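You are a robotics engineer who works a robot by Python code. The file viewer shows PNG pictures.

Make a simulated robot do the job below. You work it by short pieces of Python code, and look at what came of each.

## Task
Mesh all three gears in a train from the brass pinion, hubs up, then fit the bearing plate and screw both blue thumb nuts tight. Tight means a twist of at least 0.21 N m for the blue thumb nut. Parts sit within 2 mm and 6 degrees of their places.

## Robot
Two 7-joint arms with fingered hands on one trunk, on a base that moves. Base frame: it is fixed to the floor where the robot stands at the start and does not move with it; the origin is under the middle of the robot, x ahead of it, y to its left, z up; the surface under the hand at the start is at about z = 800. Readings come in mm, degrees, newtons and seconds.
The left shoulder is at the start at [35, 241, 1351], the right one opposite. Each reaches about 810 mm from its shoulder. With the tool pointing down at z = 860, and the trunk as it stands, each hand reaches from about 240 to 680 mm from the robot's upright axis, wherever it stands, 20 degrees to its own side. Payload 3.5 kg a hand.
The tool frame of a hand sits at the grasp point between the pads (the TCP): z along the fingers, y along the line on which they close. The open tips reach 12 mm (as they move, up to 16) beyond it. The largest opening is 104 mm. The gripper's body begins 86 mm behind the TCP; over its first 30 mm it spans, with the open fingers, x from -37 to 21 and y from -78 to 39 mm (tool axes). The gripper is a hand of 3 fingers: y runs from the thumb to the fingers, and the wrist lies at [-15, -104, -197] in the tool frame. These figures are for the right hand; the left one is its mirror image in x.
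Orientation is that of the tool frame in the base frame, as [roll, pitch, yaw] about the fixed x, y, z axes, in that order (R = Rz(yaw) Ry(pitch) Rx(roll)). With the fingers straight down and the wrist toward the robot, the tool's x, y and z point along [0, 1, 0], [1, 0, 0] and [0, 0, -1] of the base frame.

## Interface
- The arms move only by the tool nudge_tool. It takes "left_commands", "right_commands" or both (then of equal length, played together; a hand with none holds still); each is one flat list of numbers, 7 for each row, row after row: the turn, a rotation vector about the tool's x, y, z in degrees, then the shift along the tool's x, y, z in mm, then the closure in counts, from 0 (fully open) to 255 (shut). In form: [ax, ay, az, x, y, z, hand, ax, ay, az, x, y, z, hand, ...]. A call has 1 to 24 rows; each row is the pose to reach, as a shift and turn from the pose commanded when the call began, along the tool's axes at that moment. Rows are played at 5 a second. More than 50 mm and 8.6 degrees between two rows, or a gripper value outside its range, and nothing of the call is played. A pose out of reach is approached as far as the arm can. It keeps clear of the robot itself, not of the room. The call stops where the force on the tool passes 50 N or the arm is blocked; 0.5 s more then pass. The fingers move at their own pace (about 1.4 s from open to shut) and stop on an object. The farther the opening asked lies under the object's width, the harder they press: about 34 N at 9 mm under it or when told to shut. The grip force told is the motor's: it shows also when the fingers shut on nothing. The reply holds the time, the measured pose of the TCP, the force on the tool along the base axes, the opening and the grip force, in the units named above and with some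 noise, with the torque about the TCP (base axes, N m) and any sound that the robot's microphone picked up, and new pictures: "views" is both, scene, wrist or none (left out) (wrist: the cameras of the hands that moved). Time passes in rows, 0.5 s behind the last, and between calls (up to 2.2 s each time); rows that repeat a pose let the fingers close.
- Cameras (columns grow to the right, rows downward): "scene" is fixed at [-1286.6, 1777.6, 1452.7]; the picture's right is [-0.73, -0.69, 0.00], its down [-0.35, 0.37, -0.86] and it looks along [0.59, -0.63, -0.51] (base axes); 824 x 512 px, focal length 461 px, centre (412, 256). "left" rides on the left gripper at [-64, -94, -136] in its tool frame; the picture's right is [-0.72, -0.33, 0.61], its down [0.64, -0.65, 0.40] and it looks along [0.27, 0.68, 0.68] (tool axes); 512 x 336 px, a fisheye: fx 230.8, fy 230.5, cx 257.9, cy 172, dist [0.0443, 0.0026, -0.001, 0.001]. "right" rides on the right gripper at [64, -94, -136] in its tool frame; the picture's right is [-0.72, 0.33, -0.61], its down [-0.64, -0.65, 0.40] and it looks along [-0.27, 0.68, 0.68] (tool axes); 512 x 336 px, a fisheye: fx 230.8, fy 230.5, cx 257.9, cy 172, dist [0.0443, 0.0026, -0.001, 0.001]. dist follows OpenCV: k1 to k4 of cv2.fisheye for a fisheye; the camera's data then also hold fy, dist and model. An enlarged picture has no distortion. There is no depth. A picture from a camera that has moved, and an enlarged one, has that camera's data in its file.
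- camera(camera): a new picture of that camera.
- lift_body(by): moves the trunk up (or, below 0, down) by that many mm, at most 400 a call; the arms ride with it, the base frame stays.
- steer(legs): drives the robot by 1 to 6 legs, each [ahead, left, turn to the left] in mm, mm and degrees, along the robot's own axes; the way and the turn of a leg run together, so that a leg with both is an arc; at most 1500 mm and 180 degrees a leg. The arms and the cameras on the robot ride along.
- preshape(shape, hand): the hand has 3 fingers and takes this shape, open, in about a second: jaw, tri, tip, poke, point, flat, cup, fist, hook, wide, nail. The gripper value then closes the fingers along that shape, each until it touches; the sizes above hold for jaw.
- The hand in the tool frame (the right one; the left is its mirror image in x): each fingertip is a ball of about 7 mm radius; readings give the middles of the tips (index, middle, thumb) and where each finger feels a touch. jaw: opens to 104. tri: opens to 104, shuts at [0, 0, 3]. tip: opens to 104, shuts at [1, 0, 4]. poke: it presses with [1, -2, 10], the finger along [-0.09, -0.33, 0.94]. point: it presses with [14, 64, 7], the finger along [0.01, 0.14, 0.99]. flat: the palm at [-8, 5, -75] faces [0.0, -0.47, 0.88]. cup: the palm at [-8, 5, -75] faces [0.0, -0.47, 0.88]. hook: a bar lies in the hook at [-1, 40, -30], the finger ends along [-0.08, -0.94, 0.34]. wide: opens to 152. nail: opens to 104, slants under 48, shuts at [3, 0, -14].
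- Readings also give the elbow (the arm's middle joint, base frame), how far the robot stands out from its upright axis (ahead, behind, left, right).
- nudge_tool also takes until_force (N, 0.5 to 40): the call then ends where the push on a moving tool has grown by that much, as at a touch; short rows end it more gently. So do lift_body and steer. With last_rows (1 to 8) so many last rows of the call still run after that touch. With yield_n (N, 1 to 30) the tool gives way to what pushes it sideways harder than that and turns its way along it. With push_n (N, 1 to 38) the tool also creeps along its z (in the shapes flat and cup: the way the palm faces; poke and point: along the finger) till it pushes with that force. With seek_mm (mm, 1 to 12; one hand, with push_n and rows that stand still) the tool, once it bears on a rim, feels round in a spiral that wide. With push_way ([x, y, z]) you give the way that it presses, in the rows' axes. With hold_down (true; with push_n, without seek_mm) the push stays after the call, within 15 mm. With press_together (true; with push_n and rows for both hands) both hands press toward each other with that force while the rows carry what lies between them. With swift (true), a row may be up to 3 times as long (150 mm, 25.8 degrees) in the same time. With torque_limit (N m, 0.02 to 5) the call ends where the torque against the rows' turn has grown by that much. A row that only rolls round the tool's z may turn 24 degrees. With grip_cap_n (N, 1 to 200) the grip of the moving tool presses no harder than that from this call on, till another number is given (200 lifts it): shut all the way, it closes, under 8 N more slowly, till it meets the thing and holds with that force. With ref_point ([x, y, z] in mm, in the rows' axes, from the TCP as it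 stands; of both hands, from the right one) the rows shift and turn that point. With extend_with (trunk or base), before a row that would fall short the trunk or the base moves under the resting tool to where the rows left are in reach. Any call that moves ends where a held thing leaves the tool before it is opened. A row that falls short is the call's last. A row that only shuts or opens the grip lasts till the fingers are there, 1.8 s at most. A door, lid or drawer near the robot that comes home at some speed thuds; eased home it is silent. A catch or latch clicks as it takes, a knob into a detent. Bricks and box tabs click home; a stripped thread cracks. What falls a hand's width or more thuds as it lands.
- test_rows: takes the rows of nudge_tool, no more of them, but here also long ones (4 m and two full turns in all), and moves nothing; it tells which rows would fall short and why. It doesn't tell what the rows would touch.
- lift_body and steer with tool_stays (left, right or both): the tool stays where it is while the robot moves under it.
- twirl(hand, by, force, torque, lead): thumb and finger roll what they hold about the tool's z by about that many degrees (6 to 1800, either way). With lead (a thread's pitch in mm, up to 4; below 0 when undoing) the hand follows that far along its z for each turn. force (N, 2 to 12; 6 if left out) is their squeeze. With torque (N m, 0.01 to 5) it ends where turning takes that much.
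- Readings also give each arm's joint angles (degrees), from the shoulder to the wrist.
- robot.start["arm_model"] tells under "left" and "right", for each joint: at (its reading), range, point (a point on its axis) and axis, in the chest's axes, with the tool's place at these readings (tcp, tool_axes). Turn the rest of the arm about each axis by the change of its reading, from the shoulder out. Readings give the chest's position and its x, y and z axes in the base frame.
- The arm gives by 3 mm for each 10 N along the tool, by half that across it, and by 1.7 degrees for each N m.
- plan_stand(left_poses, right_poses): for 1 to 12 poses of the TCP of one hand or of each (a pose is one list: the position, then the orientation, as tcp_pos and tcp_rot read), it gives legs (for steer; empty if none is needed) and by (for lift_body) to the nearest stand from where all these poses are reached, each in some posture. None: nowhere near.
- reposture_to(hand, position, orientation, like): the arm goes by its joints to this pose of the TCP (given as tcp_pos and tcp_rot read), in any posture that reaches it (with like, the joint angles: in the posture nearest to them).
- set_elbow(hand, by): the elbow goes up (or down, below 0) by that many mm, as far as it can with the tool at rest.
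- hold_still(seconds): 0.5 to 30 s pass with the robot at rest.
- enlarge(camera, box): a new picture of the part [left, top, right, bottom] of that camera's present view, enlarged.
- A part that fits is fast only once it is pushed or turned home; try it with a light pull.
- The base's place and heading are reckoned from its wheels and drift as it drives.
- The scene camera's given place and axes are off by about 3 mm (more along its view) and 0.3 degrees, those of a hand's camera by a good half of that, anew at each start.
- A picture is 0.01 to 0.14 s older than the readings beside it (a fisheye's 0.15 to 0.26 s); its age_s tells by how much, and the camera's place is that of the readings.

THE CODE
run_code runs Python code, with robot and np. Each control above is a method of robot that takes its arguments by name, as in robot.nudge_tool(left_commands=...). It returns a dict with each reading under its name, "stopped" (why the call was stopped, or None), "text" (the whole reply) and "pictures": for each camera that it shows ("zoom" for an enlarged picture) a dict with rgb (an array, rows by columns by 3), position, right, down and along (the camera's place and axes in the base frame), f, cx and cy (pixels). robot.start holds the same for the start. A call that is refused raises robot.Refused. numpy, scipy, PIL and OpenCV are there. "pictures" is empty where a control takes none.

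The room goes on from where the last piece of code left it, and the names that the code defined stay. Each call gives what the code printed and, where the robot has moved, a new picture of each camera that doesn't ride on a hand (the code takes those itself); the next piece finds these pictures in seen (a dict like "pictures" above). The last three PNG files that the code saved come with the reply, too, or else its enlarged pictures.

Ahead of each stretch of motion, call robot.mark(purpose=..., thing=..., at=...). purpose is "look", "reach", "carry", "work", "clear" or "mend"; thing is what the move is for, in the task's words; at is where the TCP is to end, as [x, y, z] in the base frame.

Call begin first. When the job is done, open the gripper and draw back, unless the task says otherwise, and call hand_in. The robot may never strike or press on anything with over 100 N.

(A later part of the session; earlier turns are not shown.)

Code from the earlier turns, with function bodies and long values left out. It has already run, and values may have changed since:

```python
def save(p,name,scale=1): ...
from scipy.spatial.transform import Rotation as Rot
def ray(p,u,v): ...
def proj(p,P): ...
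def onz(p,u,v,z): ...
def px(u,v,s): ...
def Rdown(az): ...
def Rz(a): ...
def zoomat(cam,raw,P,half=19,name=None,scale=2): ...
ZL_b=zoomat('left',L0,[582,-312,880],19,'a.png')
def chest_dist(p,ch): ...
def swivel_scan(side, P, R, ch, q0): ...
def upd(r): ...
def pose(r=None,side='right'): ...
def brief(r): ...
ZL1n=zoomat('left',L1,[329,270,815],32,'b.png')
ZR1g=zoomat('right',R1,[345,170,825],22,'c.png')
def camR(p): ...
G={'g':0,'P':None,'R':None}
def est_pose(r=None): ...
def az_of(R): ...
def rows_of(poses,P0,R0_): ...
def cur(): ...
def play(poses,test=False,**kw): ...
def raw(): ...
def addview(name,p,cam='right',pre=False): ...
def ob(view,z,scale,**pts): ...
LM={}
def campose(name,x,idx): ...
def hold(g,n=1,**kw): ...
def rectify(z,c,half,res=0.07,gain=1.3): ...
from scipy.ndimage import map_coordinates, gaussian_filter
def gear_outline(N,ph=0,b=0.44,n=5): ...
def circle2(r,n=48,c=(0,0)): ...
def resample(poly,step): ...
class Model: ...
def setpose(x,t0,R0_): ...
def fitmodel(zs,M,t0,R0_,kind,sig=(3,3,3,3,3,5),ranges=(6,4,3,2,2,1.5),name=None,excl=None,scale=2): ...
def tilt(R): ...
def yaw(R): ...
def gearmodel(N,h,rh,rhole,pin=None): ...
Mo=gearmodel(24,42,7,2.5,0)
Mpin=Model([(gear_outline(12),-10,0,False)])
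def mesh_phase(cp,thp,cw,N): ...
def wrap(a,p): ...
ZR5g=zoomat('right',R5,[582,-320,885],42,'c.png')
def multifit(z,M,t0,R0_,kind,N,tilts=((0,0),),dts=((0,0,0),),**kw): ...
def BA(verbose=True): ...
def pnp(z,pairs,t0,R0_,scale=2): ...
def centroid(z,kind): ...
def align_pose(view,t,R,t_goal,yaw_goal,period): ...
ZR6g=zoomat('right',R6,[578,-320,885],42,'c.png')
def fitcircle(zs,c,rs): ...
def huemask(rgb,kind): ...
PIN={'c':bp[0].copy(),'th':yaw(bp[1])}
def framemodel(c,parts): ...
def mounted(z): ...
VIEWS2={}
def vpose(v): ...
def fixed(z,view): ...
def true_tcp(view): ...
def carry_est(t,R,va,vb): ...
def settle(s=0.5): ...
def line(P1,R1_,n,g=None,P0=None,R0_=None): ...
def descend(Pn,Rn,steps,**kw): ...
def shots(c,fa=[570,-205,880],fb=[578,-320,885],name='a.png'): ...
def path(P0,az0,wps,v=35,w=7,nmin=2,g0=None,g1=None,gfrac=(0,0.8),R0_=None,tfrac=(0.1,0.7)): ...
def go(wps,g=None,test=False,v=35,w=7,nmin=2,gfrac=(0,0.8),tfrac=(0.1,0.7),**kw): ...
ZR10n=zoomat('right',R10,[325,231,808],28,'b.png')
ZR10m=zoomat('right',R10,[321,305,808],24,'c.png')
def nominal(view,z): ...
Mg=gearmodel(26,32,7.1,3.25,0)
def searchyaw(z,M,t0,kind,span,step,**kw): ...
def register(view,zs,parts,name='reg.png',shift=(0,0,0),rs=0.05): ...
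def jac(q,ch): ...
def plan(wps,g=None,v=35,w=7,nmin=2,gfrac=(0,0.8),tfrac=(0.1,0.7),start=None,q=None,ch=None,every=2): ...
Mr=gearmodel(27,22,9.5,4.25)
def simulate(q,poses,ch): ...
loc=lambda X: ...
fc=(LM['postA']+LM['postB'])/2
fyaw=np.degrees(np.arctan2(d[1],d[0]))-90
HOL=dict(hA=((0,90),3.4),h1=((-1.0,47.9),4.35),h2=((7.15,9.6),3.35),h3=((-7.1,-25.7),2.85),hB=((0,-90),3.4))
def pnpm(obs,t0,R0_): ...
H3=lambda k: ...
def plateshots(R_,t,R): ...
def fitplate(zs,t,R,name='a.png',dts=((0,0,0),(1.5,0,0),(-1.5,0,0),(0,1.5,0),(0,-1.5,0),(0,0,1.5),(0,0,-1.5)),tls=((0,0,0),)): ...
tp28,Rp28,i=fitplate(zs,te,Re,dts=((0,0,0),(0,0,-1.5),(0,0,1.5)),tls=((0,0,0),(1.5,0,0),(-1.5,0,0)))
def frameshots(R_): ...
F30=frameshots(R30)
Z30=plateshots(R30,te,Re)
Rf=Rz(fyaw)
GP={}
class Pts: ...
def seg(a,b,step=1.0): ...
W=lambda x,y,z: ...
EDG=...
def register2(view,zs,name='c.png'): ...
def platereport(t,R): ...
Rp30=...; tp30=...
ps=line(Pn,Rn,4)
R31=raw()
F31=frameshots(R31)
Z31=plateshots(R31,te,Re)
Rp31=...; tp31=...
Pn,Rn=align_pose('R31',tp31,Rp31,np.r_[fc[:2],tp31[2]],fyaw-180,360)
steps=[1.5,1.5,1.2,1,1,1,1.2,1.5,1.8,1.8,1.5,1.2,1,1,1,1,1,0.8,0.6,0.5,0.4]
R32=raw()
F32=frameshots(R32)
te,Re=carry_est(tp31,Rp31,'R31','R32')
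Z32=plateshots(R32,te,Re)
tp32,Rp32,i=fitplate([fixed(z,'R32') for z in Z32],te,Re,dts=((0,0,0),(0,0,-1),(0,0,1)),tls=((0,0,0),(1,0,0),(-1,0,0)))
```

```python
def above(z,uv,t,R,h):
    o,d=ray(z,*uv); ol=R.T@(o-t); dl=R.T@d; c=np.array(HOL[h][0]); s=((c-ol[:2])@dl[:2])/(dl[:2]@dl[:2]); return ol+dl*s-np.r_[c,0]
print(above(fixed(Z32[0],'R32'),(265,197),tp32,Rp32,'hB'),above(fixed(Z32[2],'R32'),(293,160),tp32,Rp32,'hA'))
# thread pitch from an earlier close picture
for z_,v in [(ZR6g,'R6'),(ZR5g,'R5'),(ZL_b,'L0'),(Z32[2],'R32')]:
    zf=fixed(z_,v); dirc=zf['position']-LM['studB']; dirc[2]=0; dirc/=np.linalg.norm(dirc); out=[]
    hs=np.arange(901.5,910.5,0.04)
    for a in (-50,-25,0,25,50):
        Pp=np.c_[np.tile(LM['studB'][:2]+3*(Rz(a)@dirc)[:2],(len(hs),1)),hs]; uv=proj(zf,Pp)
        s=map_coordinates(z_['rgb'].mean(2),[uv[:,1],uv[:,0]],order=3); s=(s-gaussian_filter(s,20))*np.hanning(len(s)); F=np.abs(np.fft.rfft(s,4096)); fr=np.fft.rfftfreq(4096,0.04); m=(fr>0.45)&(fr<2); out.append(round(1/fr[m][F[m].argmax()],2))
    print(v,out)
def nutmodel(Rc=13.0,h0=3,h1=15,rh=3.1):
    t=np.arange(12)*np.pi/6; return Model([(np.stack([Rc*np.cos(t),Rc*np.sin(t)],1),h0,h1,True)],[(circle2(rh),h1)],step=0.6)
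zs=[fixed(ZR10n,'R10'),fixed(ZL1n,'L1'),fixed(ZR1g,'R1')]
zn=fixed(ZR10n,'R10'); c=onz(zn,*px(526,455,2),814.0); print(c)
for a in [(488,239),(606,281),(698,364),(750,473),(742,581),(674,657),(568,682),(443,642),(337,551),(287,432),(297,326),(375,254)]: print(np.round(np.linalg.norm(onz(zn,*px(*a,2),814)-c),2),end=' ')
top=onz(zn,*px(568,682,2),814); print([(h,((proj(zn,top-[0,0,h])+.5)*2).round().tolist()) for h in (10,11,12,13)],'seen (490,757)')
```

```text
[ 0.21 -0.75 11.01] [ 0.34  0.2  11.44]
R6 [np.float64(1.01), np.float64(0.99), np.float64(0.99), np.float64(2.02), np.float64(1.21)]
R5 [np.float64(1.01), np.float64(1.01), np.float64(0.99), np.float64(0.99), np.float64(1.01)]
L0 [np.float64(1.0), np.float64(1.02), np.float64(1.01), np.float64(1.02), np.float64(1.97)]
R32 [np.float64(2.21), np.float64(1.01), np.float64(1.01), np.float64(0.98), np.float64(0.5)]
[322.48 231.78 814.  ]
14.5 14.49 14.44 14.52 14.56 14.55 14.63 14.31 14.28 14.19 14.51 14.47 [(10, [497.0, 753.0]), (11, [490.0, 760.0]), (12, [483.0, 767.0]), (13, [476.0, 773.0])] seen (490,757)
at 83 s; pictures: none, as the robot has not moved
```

```python
Mn=nutmodel(14.5,3,14,3.1)
zs=[fixed(ZL1n,'L1'),fixed(ZR1g,'R1')]
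NUT={}
for k,zz_,c0 in [('n1',[fixed(ZR10n,'R10')],onz(fixed(ZR10n,'R10'),*px(526,455,2),813.5)),('n2',[fixed(ZR10m,'R10')],onz(fixed(ZR10m,'R10'),*px(514,425,2),813.5))]:
    b=searchyaw(zz_,Mn,c0-[0,0,14],'blue',30,5,name=k+'.png'); NUT[k]=b[:2]; print(k,b[0],tilt(b[1]),yaw(b[1]),b[2],'flat normals at',(yaw(b[1])+15)%30)
P,Rt=cur()
for azn in (60,75):
    ps,q1=plan([[P[0],P[1],P[2]+28,3.7],[545,-200,945,8],[420,50,925,45],[330,215,870,azn],[324,231,850,azn]],v=40,every=3)
    ps,q2=plan([[324,231,814,azn]],start=ps[-1][:2],q=q1,every=9)
    ps,q3=plan([[326,229,840,azn],[440,70,915,45],[545,-130,945,12],[575,-180,936,5]],start=ps[-1][:2],q=q2,v=40,every=4)
```

```text
n1 [322.11 231.26 800.88] [-0.27 -0.41] 7.925789535498397 {'n': 291, 'med': 0.25653454321246516, 'score': 187.56538475025445} flat normals at 22.925789535498396
n2 [317.13 306.27 801.16] [ 0.15 -0.25] 6.478650254551894 {'n': 291, 'med': 0.2762179860801829, 'score': 196.9901550774059} flat normals at 21.478650254551894
rows 19
   [ 586. -271.  919.] 4 [-22.  25.  24.  95.  25. -47.   9.] elbow [ 212. -321. 1175.] chest 205
   [ 539. -190.  945.] 9 [-26.  18.  19. 113.  15. -55.  13.] elbow [ 173. -299. 1166.] chest 167
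   [488. -87. 940.] 24 [-27.  14.   6. 119.   8. -55.   9.] elbow [ 154. -277. 1159.] chest 139
   [437.  17. 929.] 41 [-22.  11.  -9. 117.   4. -55.   2.] elbow [ 160. -249. 1147.] chest 117
   [381. 119. 911.] 53 [-17.   3. -23. 108.  -3. -53.  -1.] elbow [ 160. -193. 1135.] chest 69
   [332. 211. 873.] 60 [-10.  -8. -30.  88. -12. -45.  -1.] elbow [ 160. -125. 1135.] chest 9
   [324. 231. 850.] 60 [ -7. -12. -29.  78. -16. -40.   2.] elbow [ 163. -102. 1138.] chest -9
rows 5
   [324. 231. 843.] 60 [ -7. -12. -29.  76. -16. -38.   2.] elbow [ 165. -101. 1138.] chest -9
   [324. 231. 814.] 60 [ -4. -13. -28.  67. -17. -32.   4.] elbow [ 175.  -91. 1139.] chest -13
rows 17
   [325. 230. 831.] 60 [ -6. -12. -29.  72. -16. -36.   3.] elbow [ 170.  -98. 1138.] chest -10
   [391. 143. 896.] 53 [-12.  -0. -23. 100.  -5. -51.  -1.] elbow [ 171. -170. 1132.] chest 54
   [474.   9. 929.] 36 [-18.  11.  -6. 113.   6. -56.   4.] elbow [ 180. -239. 1141.] chest 118
   [ 542. -124.  945.] 13 [-20.  14.  13. 113.  10. -58.  13.] elbow [ 184. -267. 1150.] chest 144
   [ 575. -180.  936.] 5 [-18.  17.  19. 106.  13. -56.  14.] elbow [ 202. -275. 1152.] chest 161
rows 19
   [ 586. -271.  919.] 4 [-22.  25.  24.  95.  25. -47.   9.] elbow [ 212. -321. 1175.] chest 205
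   [ 539. -190.  945.] 9 [-26.  18.  19. 113.  15. -55.  13.] elbow [ 173. -299. 1166.] chest 167
   [488. -87. 940.] 22 [-27.  12.   6. 119.   7. -56.  10.] elbow [ 152. -272. 1157.] chest 133
   [437.  17. 929.] 39 [-23.  10.  -9. 117.   3. -55.   3.] elbow [ 156. -245. 1147.] chest 112
   [381. 119. 911.] 59 [-14.   7. -24. 107.   3. -54.  -6.] elbow [ 181. -207. 1134.] chest 91
   [332. 211. 873.] 75 [ -4.  -0. -36.  87.   5. -47. -13.] elbow [ 206. -143. 1129.] chest 48
   [324. 231. 850.] 75 [ -1.  -4. -36.  78.   3. -42. -13.] elbow [ 207. -120. 1131.] chest 28
rows 5
   [324. 231. 843.] 75 [ -1.  -4. -36.  76.   3. -40. -13.] elbow [ 208. -118. 1131.] chest 27
   [324. 231. 814.] 75 [  2.  -5. -36.  67.   4. -34. -13.] elbow [ 216. -107. 1133.] chest 21
rows 17
   [325. 230. 831.] 75 [  0.  -4. -36.  72.   4. -38. -13.] elbow [ 212. -114. 1131.] chest 26
   [391. 143. 896.] 59 [-10.   4. -25. 100.   2. -52.  -5.] elbow [ 190. -181. 1130.] chest 74
   [474.   9. 929.] 34 [-18.   9.  -6. 113.   4. -56.   5.] elbow [ 176. -234. 1140.] chest 112
   [ 542. -124.  945.] 13 [-20.  14.  13. 113.  10. -58.  13.] elbow [ 184. -266. 1150.] chest 144
   [ 575. -180.  936.] 5 [-18.  17.  19. 106.  13. -56.  14.] elbow [ 202. -275. 1152.] chest 160
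at 83 s; pictures: n1.png, n2.png
```

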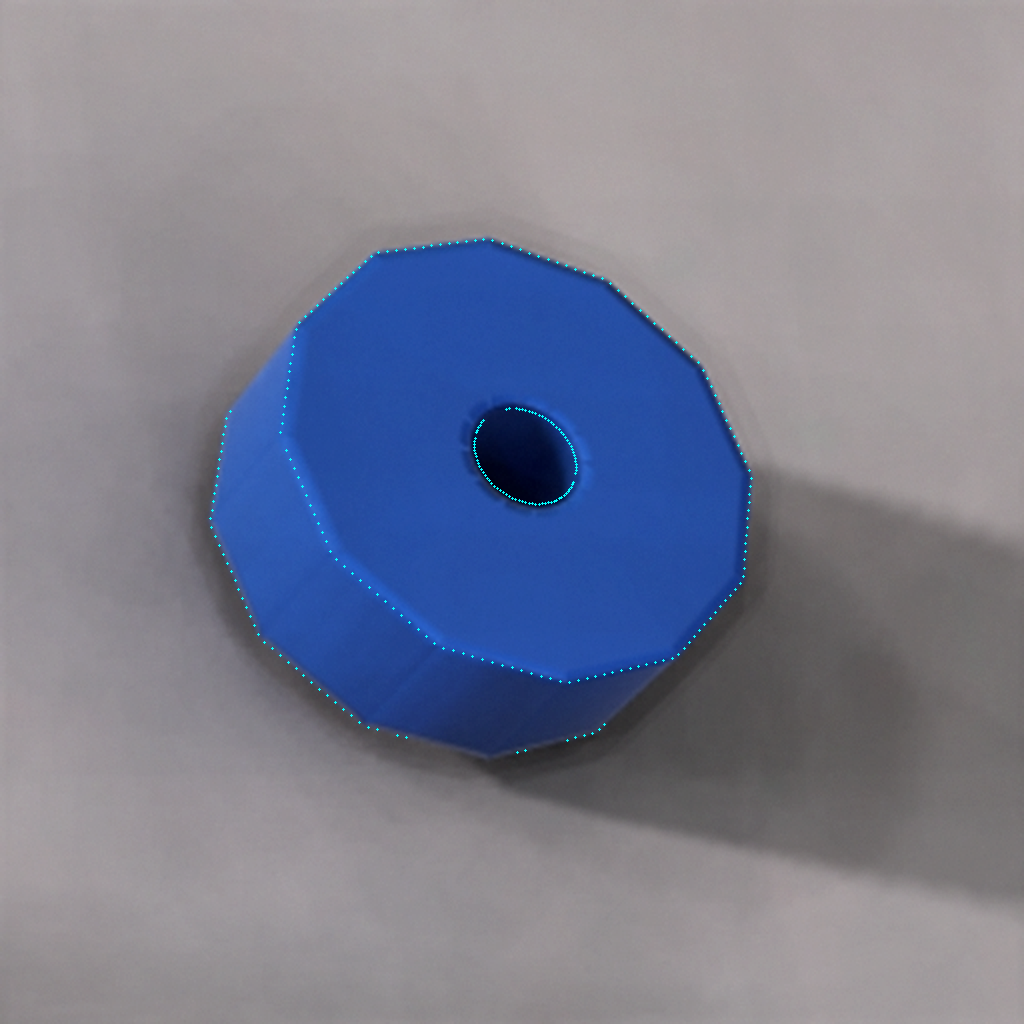

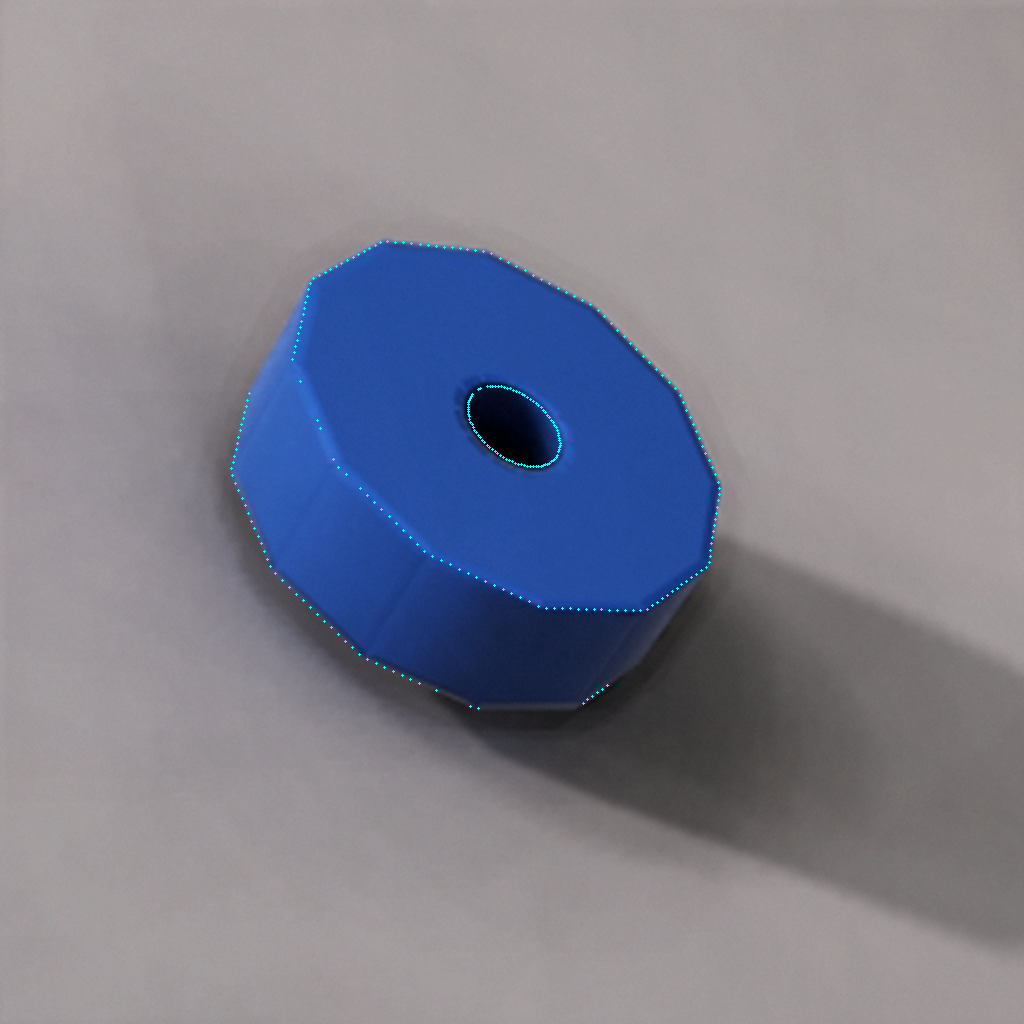

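```python
Mn=nutmodel(14.5,4.6,15.6,3.3)
P,Rt=cur()
robot.mark(purpose='clear',thing='bearing plate',at=(P+[0,0,28]).round(1).tolist())
r=hold(110)
R33=raw(); nominal('R33',R33); Z33=plateshots(R33,tp32,Rp32)
wp=[[P[0],P[1],P[2]+28,3.7],[545,-200,945,8],[420,50,925,48],[332,215,872,82.9],[324,231,852,82.9]]
ps,q1=plan(wp,v=40,every=6); t=play(ps,test=True)
if 'every row is in reach' in t['text']:
    robot.mark(purpose='reach',thing='blue thumb nut',at=[324,231,852])
    r=play(ps)
    r=upd(robot.preshape(shape='tip',hand='right')); brief(r); G['g']=0
    R34=raw(); nominal('R34',R34); save(R34,'b.png',2)
    ZR34=zoomat('right',R34,[324,231,808],35)
    b=searchyaw(fixed(ZR34,'R34'),Mn,np.array([324,231,799.5]),'blue',30,5)
    tn,Rn_,i=multifit(fixed(ZR34,'R34'),Mn,b[0],b[1],'blue',72,dts=((0,0,0),(-2.5,0,0),(0,2.5,0),(0,-2.5,0),(2.5,0,0)),name='a.png'); print(tn,tilt(Rn_),yaw(Rn_),i,'in tool',cur()[1].T@(tn-true_tcp('R34')))
```

```text
stopped: None | time_s=84.5 tcp_pos=[585.1, -269.8, 900.2] tcp_rot=[-179.6, 1.5, 93.7] contact_force=[-0.1, 0.8, 0.8] moment=[-0.01, 0.01, -0.03] opening=58.4 finger_force=0.1 fingertips=[[5.9, 35.9, 3.6], [-10.4, 36.5, 3.4], [0.1, -38.0, 3.0]] joint angles=[-21.3, 24.8, 22.8, 91.5, 24.2, -43.8, 8.3] elbow=[215.9, -318.7, 1170.1] chest position=[79.1, 41.1, 1431.5]
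   >> left_mean force: [-0.05, 0.16, -0.07]
   >> right_mean force: [-0.07, -0.01, 0.56]
   >> right joints allow a turn about the tool's z of: [170.0, -120.0]
   cmd [ 585.72 -270.6   900.23] fk [ 585.01 -270.62  900.05]
rows 19
   [ 586. -271.  919.] 4 [-23.  25.  24.  95.  25. -47.   9.] elbow [ 212. -321. 1175.] chest 206
   [486. -85. 940.] 23 [-27.  13.   6. 119.   8. -55.   9.] elbow [ 153. -274. 1158.] chest 136
   [382. 121. 911.] 65 [-12.  10. -26. 107.   9. -54. -10.] elbow [ 200. -214. 1134.] chest 107
   [324. 231. 852.] 83 [  2.  -1. -39.  77.  12. -44. -20.] elbow [ 229. -124. 1130.] chest 43
every row is in reach
right fingertips at the last pose, as now bent (base frame): [[320.0, 266.0, 849.0], [337.0, 265.0, 849.0], [317.0, 192.0, 850.0]]
Traceback (most recent call last):
  File "code70", line 11, in <module>
    r=play(ps)
  File "code19", line 32, in play
    r=upd(robot.nudge_tool(right_commands=rows,**kw)); brief(r)
          ~~~~~~~~~~~~~~~~^^^^^^^^^^^^^^^^^^^^^^^^^^
Refused: row 13 steps farther than a row can; nothing moved
at 84 s; pictures: scene, 231_zoom.png, 232_zoom.png, 233_zoom.png
```

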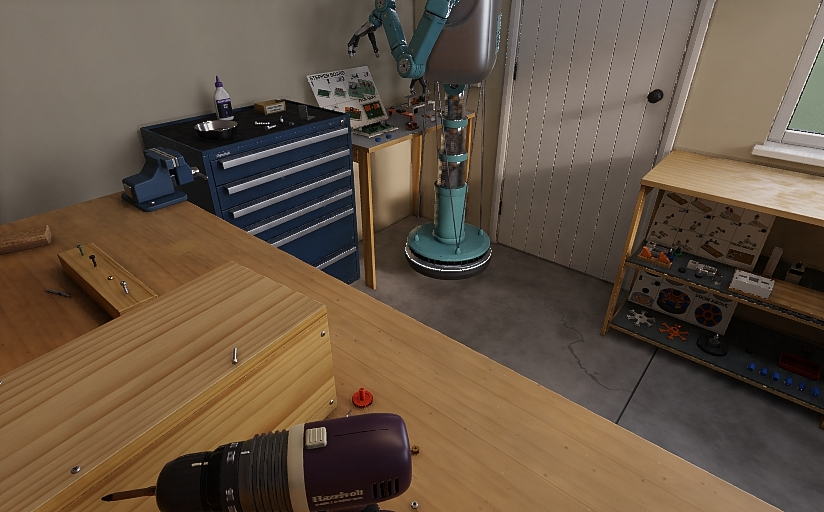

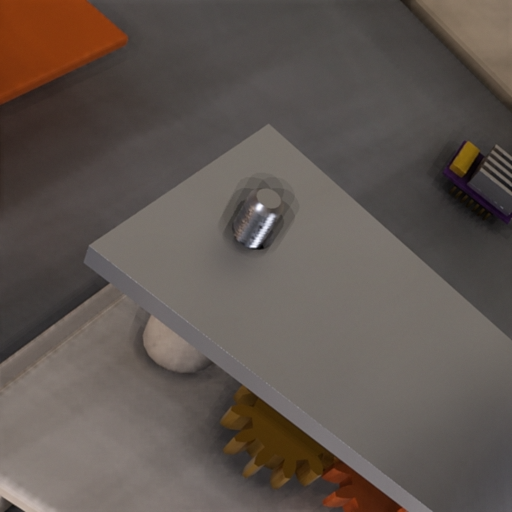

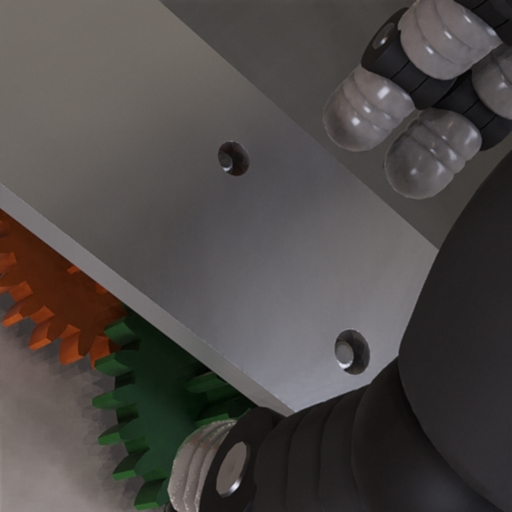

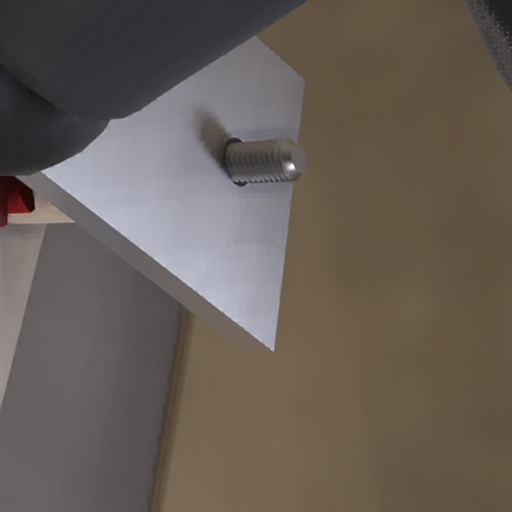

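```python
te,Re=carry_est(tp32,Rp32,'R32','R33')
tp33,Rp33,i=fitplate([fixed(z,'R33') for z in Z33],te,Re,name=None); print(tp33,tilt(Rp33),yaw(Rp33),i)
print(above(fixed(Z33[0],'R33'),(269,200),tp33,Rp33,'hB'),above(fixed(Z33[2],'R33'),(299,160),tp33,Rp33,'hA'))
def okrows(ps):
    P0,R0_=cur(); pp=[(P0,R0_,0)]+ps
    d=max(np.linalg.norm(a[0]-b[0]) for a,b in zip(pp,pp[1:])); w=max(np.degrees(Rot.from_matrix(a[1]@b[1].T).magnitude()) for a,b in zip(pp,pp[1:])); print('max step',round(d,1),round(w,1),len(ps)); return d<49 and w<8.5 and len(ps)<=24
wp=[[P[0],P[1],P[2]+28,3.7],[545,-200,945,12],[420,50,925,55],[332,215,872,81.5],[324,231,852,82.9]]
ps,q1=plan(wp,v=40,every=6)
if okrows(ps):
    robot.mark(purpose='reach',thing='blue thumb nut',at=[324,231,852])
    r=play(ps)
    r=upd(robot.preshape(shape='tip',hand='right')); brief(r); G['g']=0
    R34=raw(); nominal('R34',R34); save(R34,'b.png',2)
    ZR34=zoomat('right',R34,[324,231,808],35)
    b=searchyaw(fixed(ZR34,'R34'),Mn,np.array([324,231,799.5]),'blue',30,5)
    tn,Rn_,i=multifit(fixed(ZR34,'R34'),Mn,b[0],b[1],'blue',72,dts=((0,0,0),(-2.5,0,0),(0,2.5,0),(0,-2.5,0),(2.5,0,0)),name='a.png'); print(tn,tilt(Rn_),yaw(Rn_),i,'in tool',cur()[1].T@(tn-true_tcp('R34')))
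```

```text
[ 581.34 -269.04  901.08] [-0.06 -0.13] -176.7138581298295 {'n': 542, 'med': 0.2412992126592681, 'score': 415.9195408621741}
[ 0.12 -0.43 10.99] [ 0.35  0.2  11.49]
rows 19
   [ 586. -271.  919.] 4 [-23.  25.  24.  95.  25. -47.   9.] elbow [ 212. -321. 1175.] chest 206
   [488. -87. 940.] 30 [-27.  19.   5. 118.  15. -53.   4.] elbow [ 168. -298. 1166.] chest 164
   [383. 119. 912.] 67 [-11.  11. -26. 107.  11. -54. -12.] elbow [ 205. -217. 1134.] chest 112
   [324. 231. 852.] 83 [  2.  -1. -39.  77.  12. -44. -21.] elbow [ 228. -124. 1130.] chest 42
max step 43.6 6.4 19
stopped: None | time_s=88.5 tcp_pos=[321.1, 230.5, 852.3] tcp_rot=[-179.9, 0.1, 173.1] contact_force=[-0.6, 0.1, -0.4] moment=[0.02, 0.0, 0.01] opening=59.0 finger_force=0.1 fingertips=[[6.7, 36.9, 3.9], [-10.4, 36.5, 3.4], [0.1, -38.0, 3.0]] joint angles=[5.8, 3.4, -47.1, 78.2, 12.7, -42.7, -11.3] elbow=[252.2, -135.0, 1129.9] chest position=[79.0, 41.1, 1431.7]
   >> right joints allow a turn about the tool's z of: [10.0, -80.0]
   cmd [324. 231. 852.] fk [321.65 229.67 853.41]
stopped: None | time_s=89.4 tcp_pos=[320.9, 230.2, 852.4] tcp_rot=[-179.9, 0.0, 173.0] contact_force=[-0.3, -0.4, -0.3] moment=[0.0, 0.0, 0.04] opening=94.9 finger_force=0.2 fingertips=[[0.1, 55.4, 2.8], [-9.0, -4.1, -41.5], [-0.2, -59.9, 2.1]] joint angles=[5.7, 3.4, -47.1, 78.2, 12.7, -42.7, -11.2] elbow=[252.2, -135.0, 1129.9] chest position=[79.1, 41.1, 1431.7]
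[322.91 227.94 800.34] [ 0.03 -0.24] 7.827178379564065 {'n': 317, 'med': 0.24394053444367514, 'score': 260.3058079395863} in tool [-5.15 -0.09 53.31]
at 90 s; pictures: scene, b.png, a.png
```

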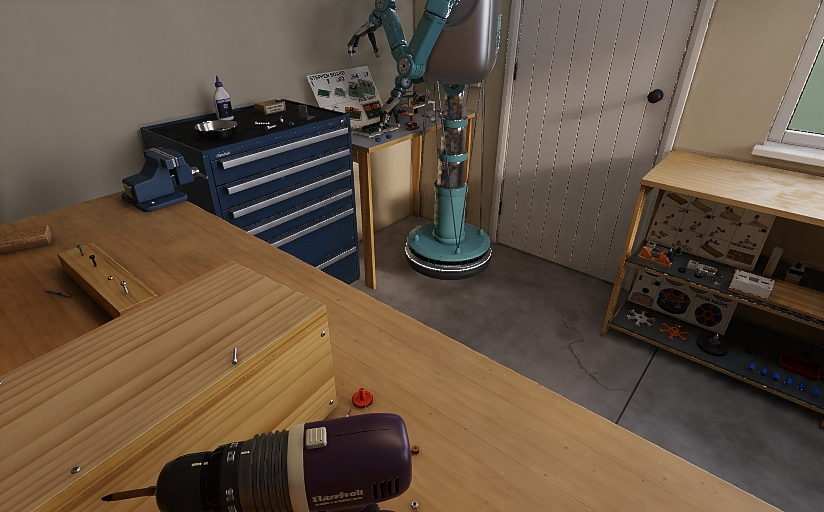

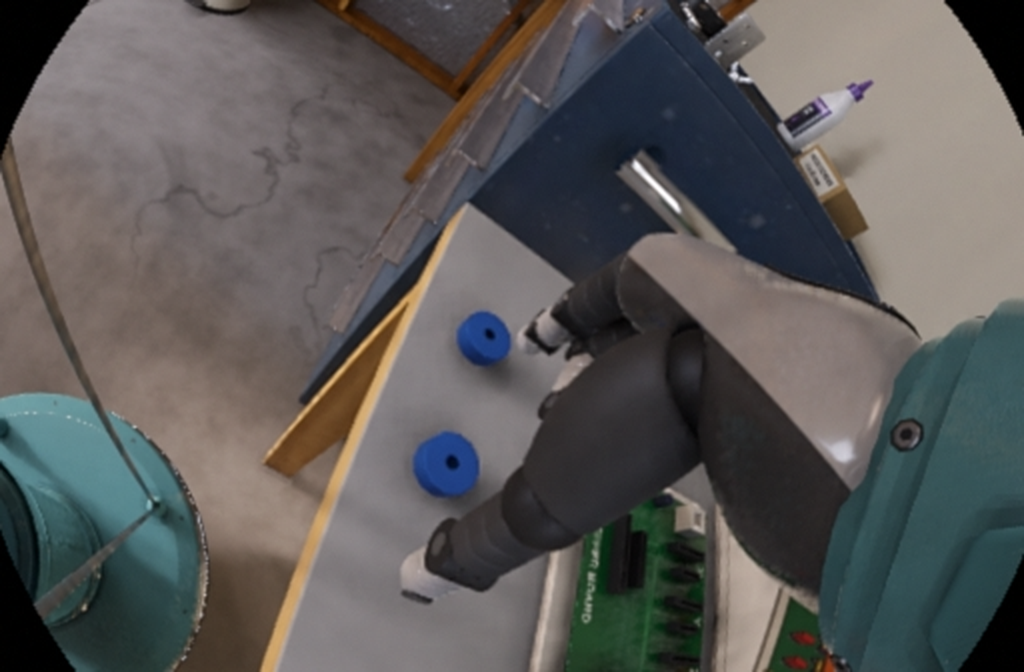

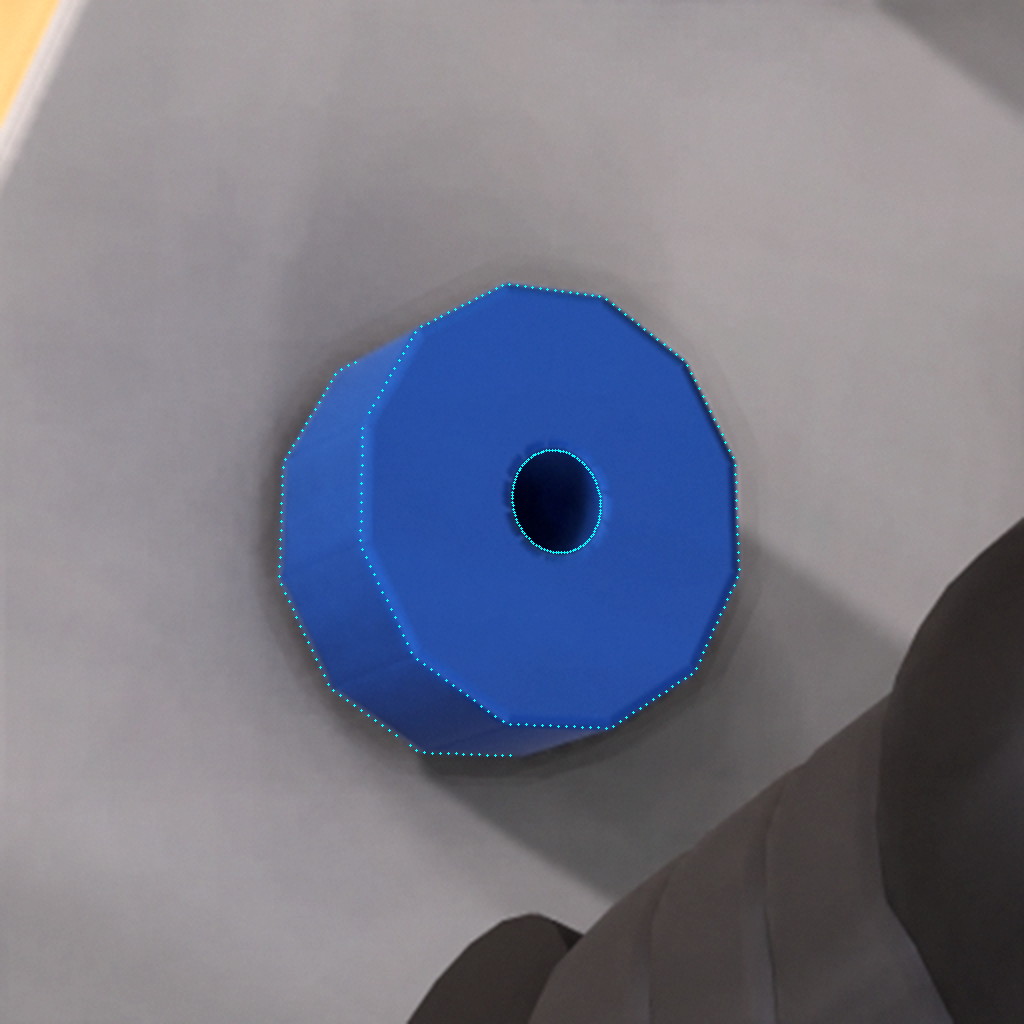

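```python
G['P']=None; P,Rt=cur(); it=Rt.T@(tn-true_tcp('R34')); print(it)
tgt=P+Rt@(it-np.array([0.3,-1.2,15.0])); print(tgt); azn=az_of(Rt)+wrap(yaw(Rn_)+15-az_of(Rt),30)
robot.mark(purpose='reach',thing='blue thumb nut',at=tgt.round(1).tolist())
r=go([[tgt[0],tgt[1],tgt[2]+18,azn],[*tgt,azn]],g=148,v=9,gfrac=(0,0.55))
def fitnut(view,z,t,R,name='a.png',d=2.0,tilts=((0,0),),N=36):
    t,R,i=multifit(fixed(z,view),Mn,t,R,'blue',N,tilts=tilts,dts=((0,0,0),(-d,0,0),(0,d,0),(0,-d,0),(d,0,0)),name=name)
    print('nut',t,tilt(R),yaw(R),i,'in tool',cur()[1].T@(t-true_tcp(view))); return t,R
R35=raw(); nominal('R35',R35); ZR35=zoomat('right',R35,tn+[0,0,10],42); tn35,Rn35=fitnut('R35',ZR35,tn,Rn_,N=72)
```

```text
[-5.31  0.12 53.15]
[326.55 230.26 814.51]
rows 8
stopped: None | time_s=91.4 tcp_pos=[326.8, 230.1, 814.0] tcp_rot=[-179.9, 0.0, 173.0] contact_force=[0.2, 0.5, -0.2] moment=[0.0, 0.05, 0.01] opening=42.2 finger_force=0.1 fingertips=[[-0.2, 27.7, 3.9], [-9.4, -3.3, -46.5], [-0.5, -28.8, 2.6]] joint angles=[8.6, 1.4, -48.0, 65.7, 16.0, -33.7, -14.1] elbow=[260.4, -116.2, 1135.5] chest position=[79.1, 41.1, 1431.7]
   >> right joints allow a turn about the tool's z of: [10.0, -60.0]
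   cmd [326.55 230.26 814.51] fk [327.   229.85 814.84]
nut [323.82 228.27 799.43] [ 0.47 -0.13] 7.71074303345207 {'n': 295, 'med': 0.025699368360242482, 'score': 261.64071732775926} in tool [ 0.9  -0.83 15.32]
at 91 s; pictures: scene, a.png
```

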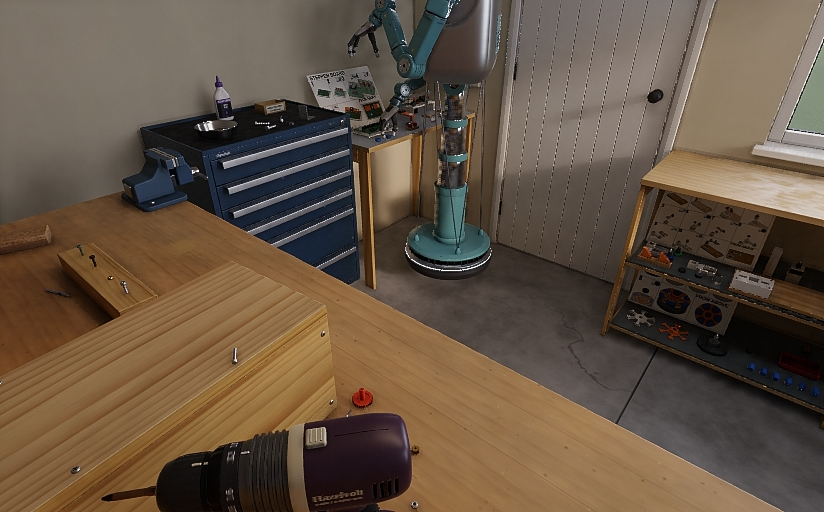

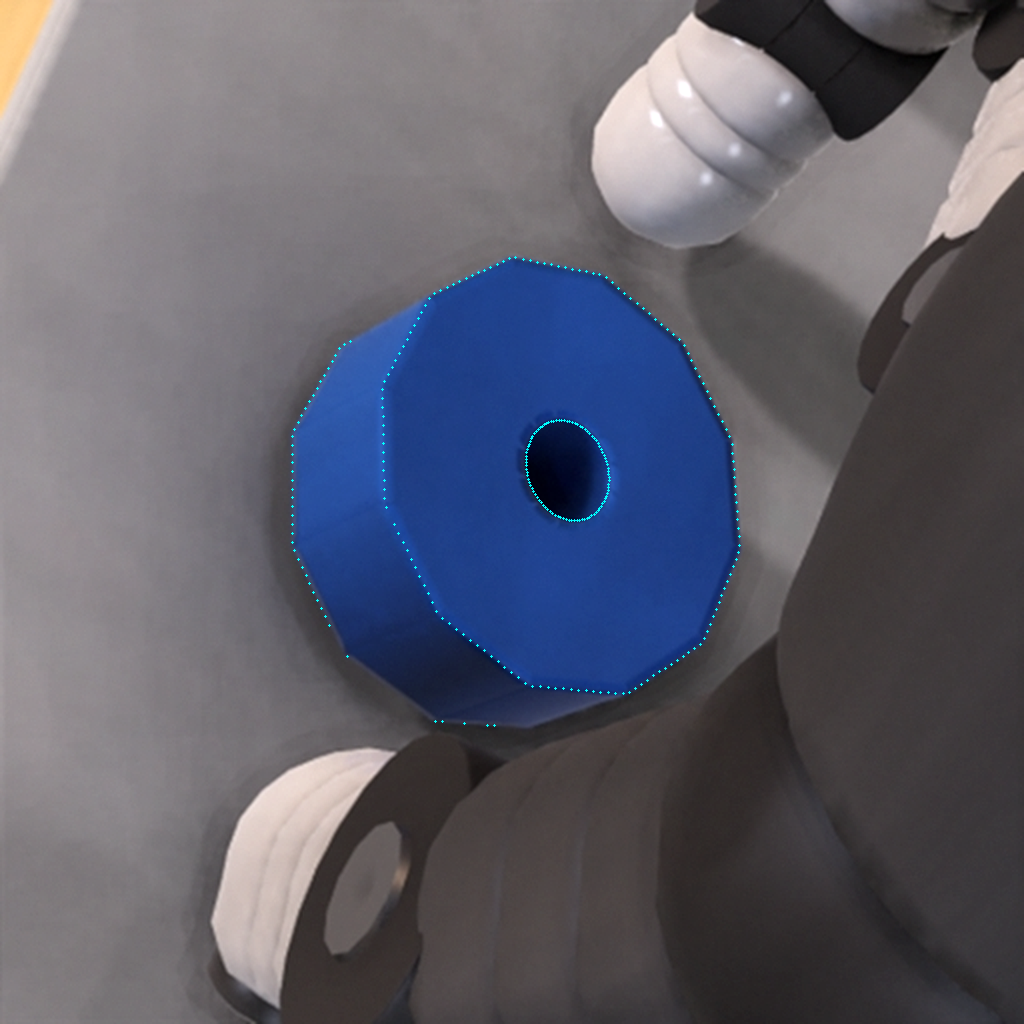

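```python
P,Rt=cur(); Pn=P+Rt@np.array([0.8,0,0.5])
robot.mark(purpose='reach',thing='blue thumb nut',at=Pn.round(1).tolist())
r=play([(Pn,Rt,148),(Pn,Rt,255)],grip_cap_n=6)
R36=raw(); nominal('R36',R36); ZR36=zoomat('right',R36,tn+[0,0,10],42); tn36,Rn36=fitnut('R36',ZR36,tn35,Rn35,N=72)
P,Rt=cur(); off=Rt.T@(tn36-true_tcp('R36'))
ps,q1=plan([[P[0]+2,P[1]-2,842,azn],[440,70,915,45],[545,-130,950,12],[574,-176,940,5],[577,-180,936,5]],v=40,every=4); okrows(ps)
```

```text
stopped: None | time_s=93.1 tcp_pos=[326.3, 229.7, 815.2] tcp_rot=[-179.9, 0.0, 173.0] contact_force=[-0.2, -1.4, 0.1] moment=[0.01, -0.04, 0.03] opening=23.5 finger_force=6.1 fingertips=[[0.2, 16.4, 3.5], [-9.2, -2.7, -52.5], [-0.2, -19.7, 3.4]] joint angles=[8.5, 1.2, -48.0, 65.5, 15.7, -33.6, -14.0] elbow=[260.7, -117.1, 1135.0] chest position=[79.1, 41.1, 1431.7]
   >> right_touch: [[-0.9, 11.5, 4.1], -, [0.7, -15.2, 3.2]]
   >> right joints allow a turn about the tool's z of: [0.0, -60.0]
   cmd [325.76 230.36 814.01] fk [325.55 230.21 814.14]
nut [323.42 227.48 800.75] [1.21 0.95] 5.385711160154584 {'n': 234, 'med': 0.23657896808277648, 'score': 200.04592413859376} in tool [-0.52 -0.94 13.4 ]
rows 17
   [327. 230. 831.] 83 [  7.   2. -47.  71.  15. -37. -13.] elbow [ 257. -125. 1133.] chest 57
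   [390. 145. 896.] 63 [ -5.  12. -34.  99.   5. -51.   2.] elbow [ 231. -202. 1132.] chest 111
   [473.  11. 930.] 34 [-17.  18. -13. 113.   2. -56.  16.] elbow [ 203. -263. 1147.] chest 150
   [ 542. -125.  950.] 13 [-22.  23.   7. 114.  10. -57.  24.] elbow [ 203. -305. 1167.] chest 187
   [ 577. -180.  936.] 5 [-20.  25.  12. 105.  13. -53.  26.] elbow [ 218. -311. 1169.] chest 199
max step 44.8 8.8 17
at 93 s; pictures: scene, a.png
```

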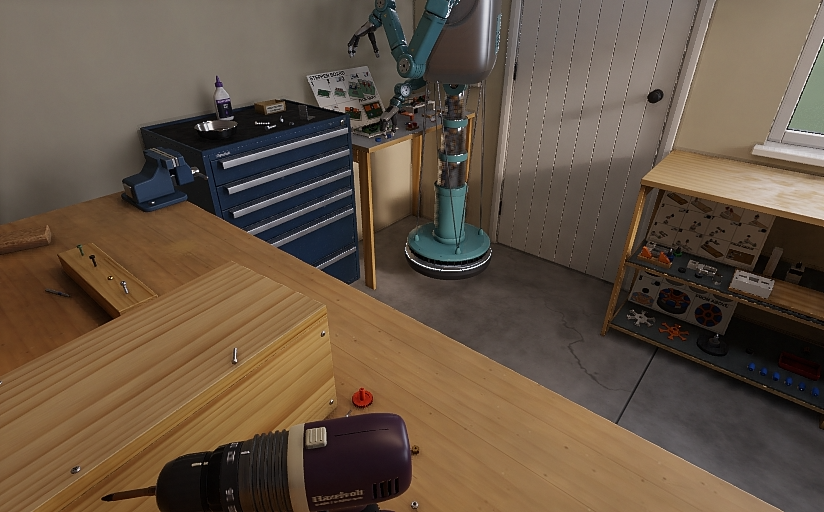

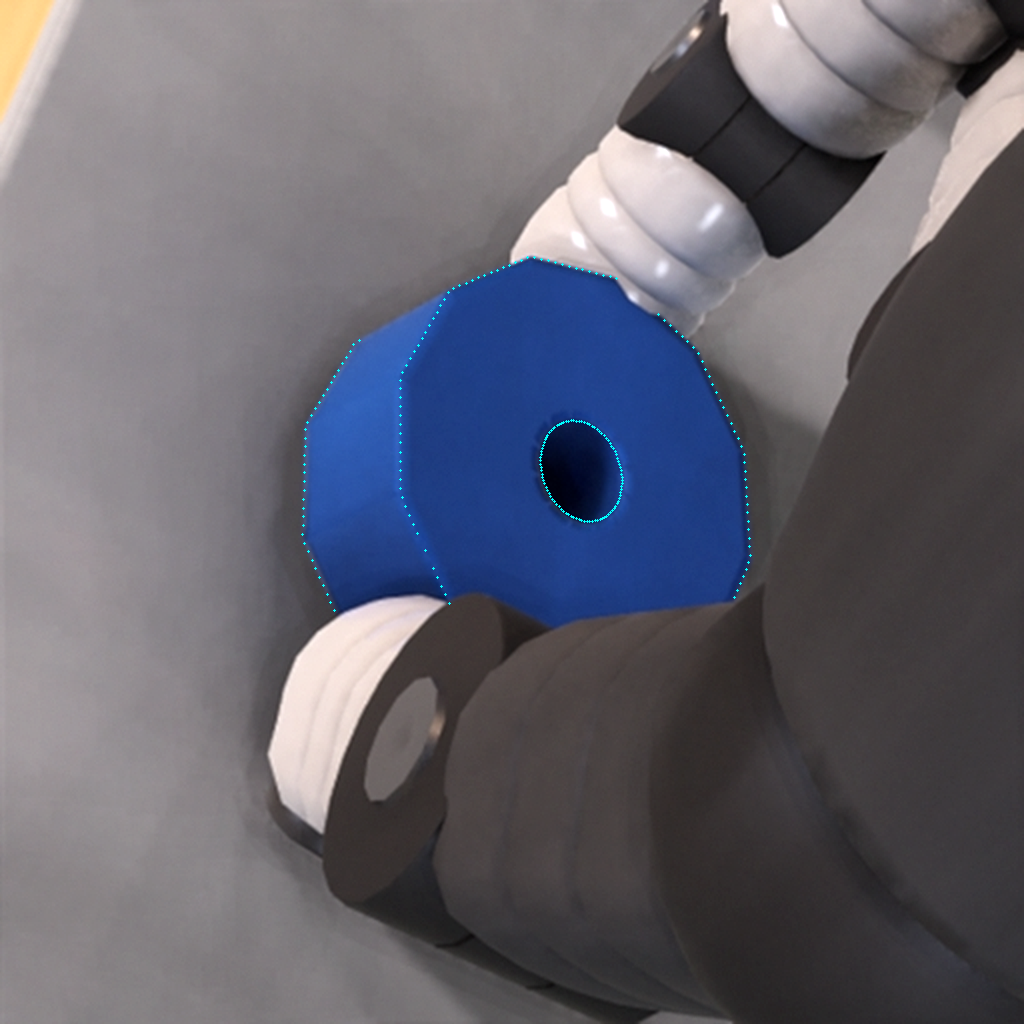

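```python
tgt=LM['studA']+[4.3,-1.8,1.9+9]-Rdown(8)@off; print(tgt)
ps,q1=plan([[P[0]+2,P[1]-2,842,azn-1],[440,70,915,50],[545,-130,950,16],[tgt[0]-3,tgt[1]+4,tgt[2]+4,8],[*tgt,8]],v=38,w=6.5,every=5)
if okrows(ps):
    robot.mark(purpose='carry',thing='blue thumb nut',at=tgt.round(1).tolist())
    r=play(ps+ps[-1:])
    R37=raw(); nominal('R37',R37); save(R37,'b.png',2); ZR37=zoomat('right',R37,tgt-[0,0,12],48,'c.png')
    te,Re=carry_est(tn36,Rn36,'R36','R37'); tn37,Rn37=fitnut('R37',ZR37,te,Re,d=1.2)
```

```text
[ 580.12 -181.28  936.83]
rows 17
   [327. 230. 831.] 82 [  7.   2. -47.  71.  14. -37. -12.] elbow [ 256. -125. 1133.] chest 57
   [418. 105. 906.] 56 [ -8.  16. -28. 105.   7. -52.   4.] elbow [ 230. -229. 1137.] chest 134
   [508. -62. 944.] 27 [-21.  24.  -3. 116.  10. -55.  18.] elbow [ 209. -303. 1165.] chest 189
   [ 579. -180.  939.] 8 [-21.  28.  11. 105.  16. -52.  24.] elbow [ 224. -321. 1176.] chest 211
   [ 580. -181.  937.] 8 [-21.  28.  11. 104.  16. -52.  24.] elbow [ 225. -321. 1176.] chest 212
max step 46.0 7.0 17
stopped: None | time_s=96.9 tcp_pos=[583.0, -179.7, 937.8] tcp_rot=[179.8, -0.3, 97.9] contact_force=[-1.0, 0.4, 0.3] moment=[-0.01, -0.01, -0.01] opening=22.3 finger_force=5.5 fingertips=[[0.2, 16.4, 3.5], [-8.4, -2.1, -59.0], [-0.2, -19.7, 3.4]] joint angles=[-21.3, 31.8, 8.4, 104.0, 15.9, -50.1, 28.9] elbow=[233.9, -330.5, 1186.2] chest position=[79.9, 42.3, 1431.8]
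   >> right_touch: [[-0.2, 12.0, 4.4], -, [-0.2, -14.8, 3.1]]
   >> right joints allow a turn about the tool's z of: [200.0, -40.0]
   cmd [ 580.12 -181.28  936.83] fk [ 582.23 -179.49  935.69]
nut [ 579.45 -180.89  921.45] [ 0.54 -0.65] -68.61296860771498 {'n': 218, 'med': 0.24270053931888402, 'score': 189.09486385080774} in tool [-0.37 -0.48 13.31]
at 97 s; pictures: scene, b.png, c.png, a.png
```

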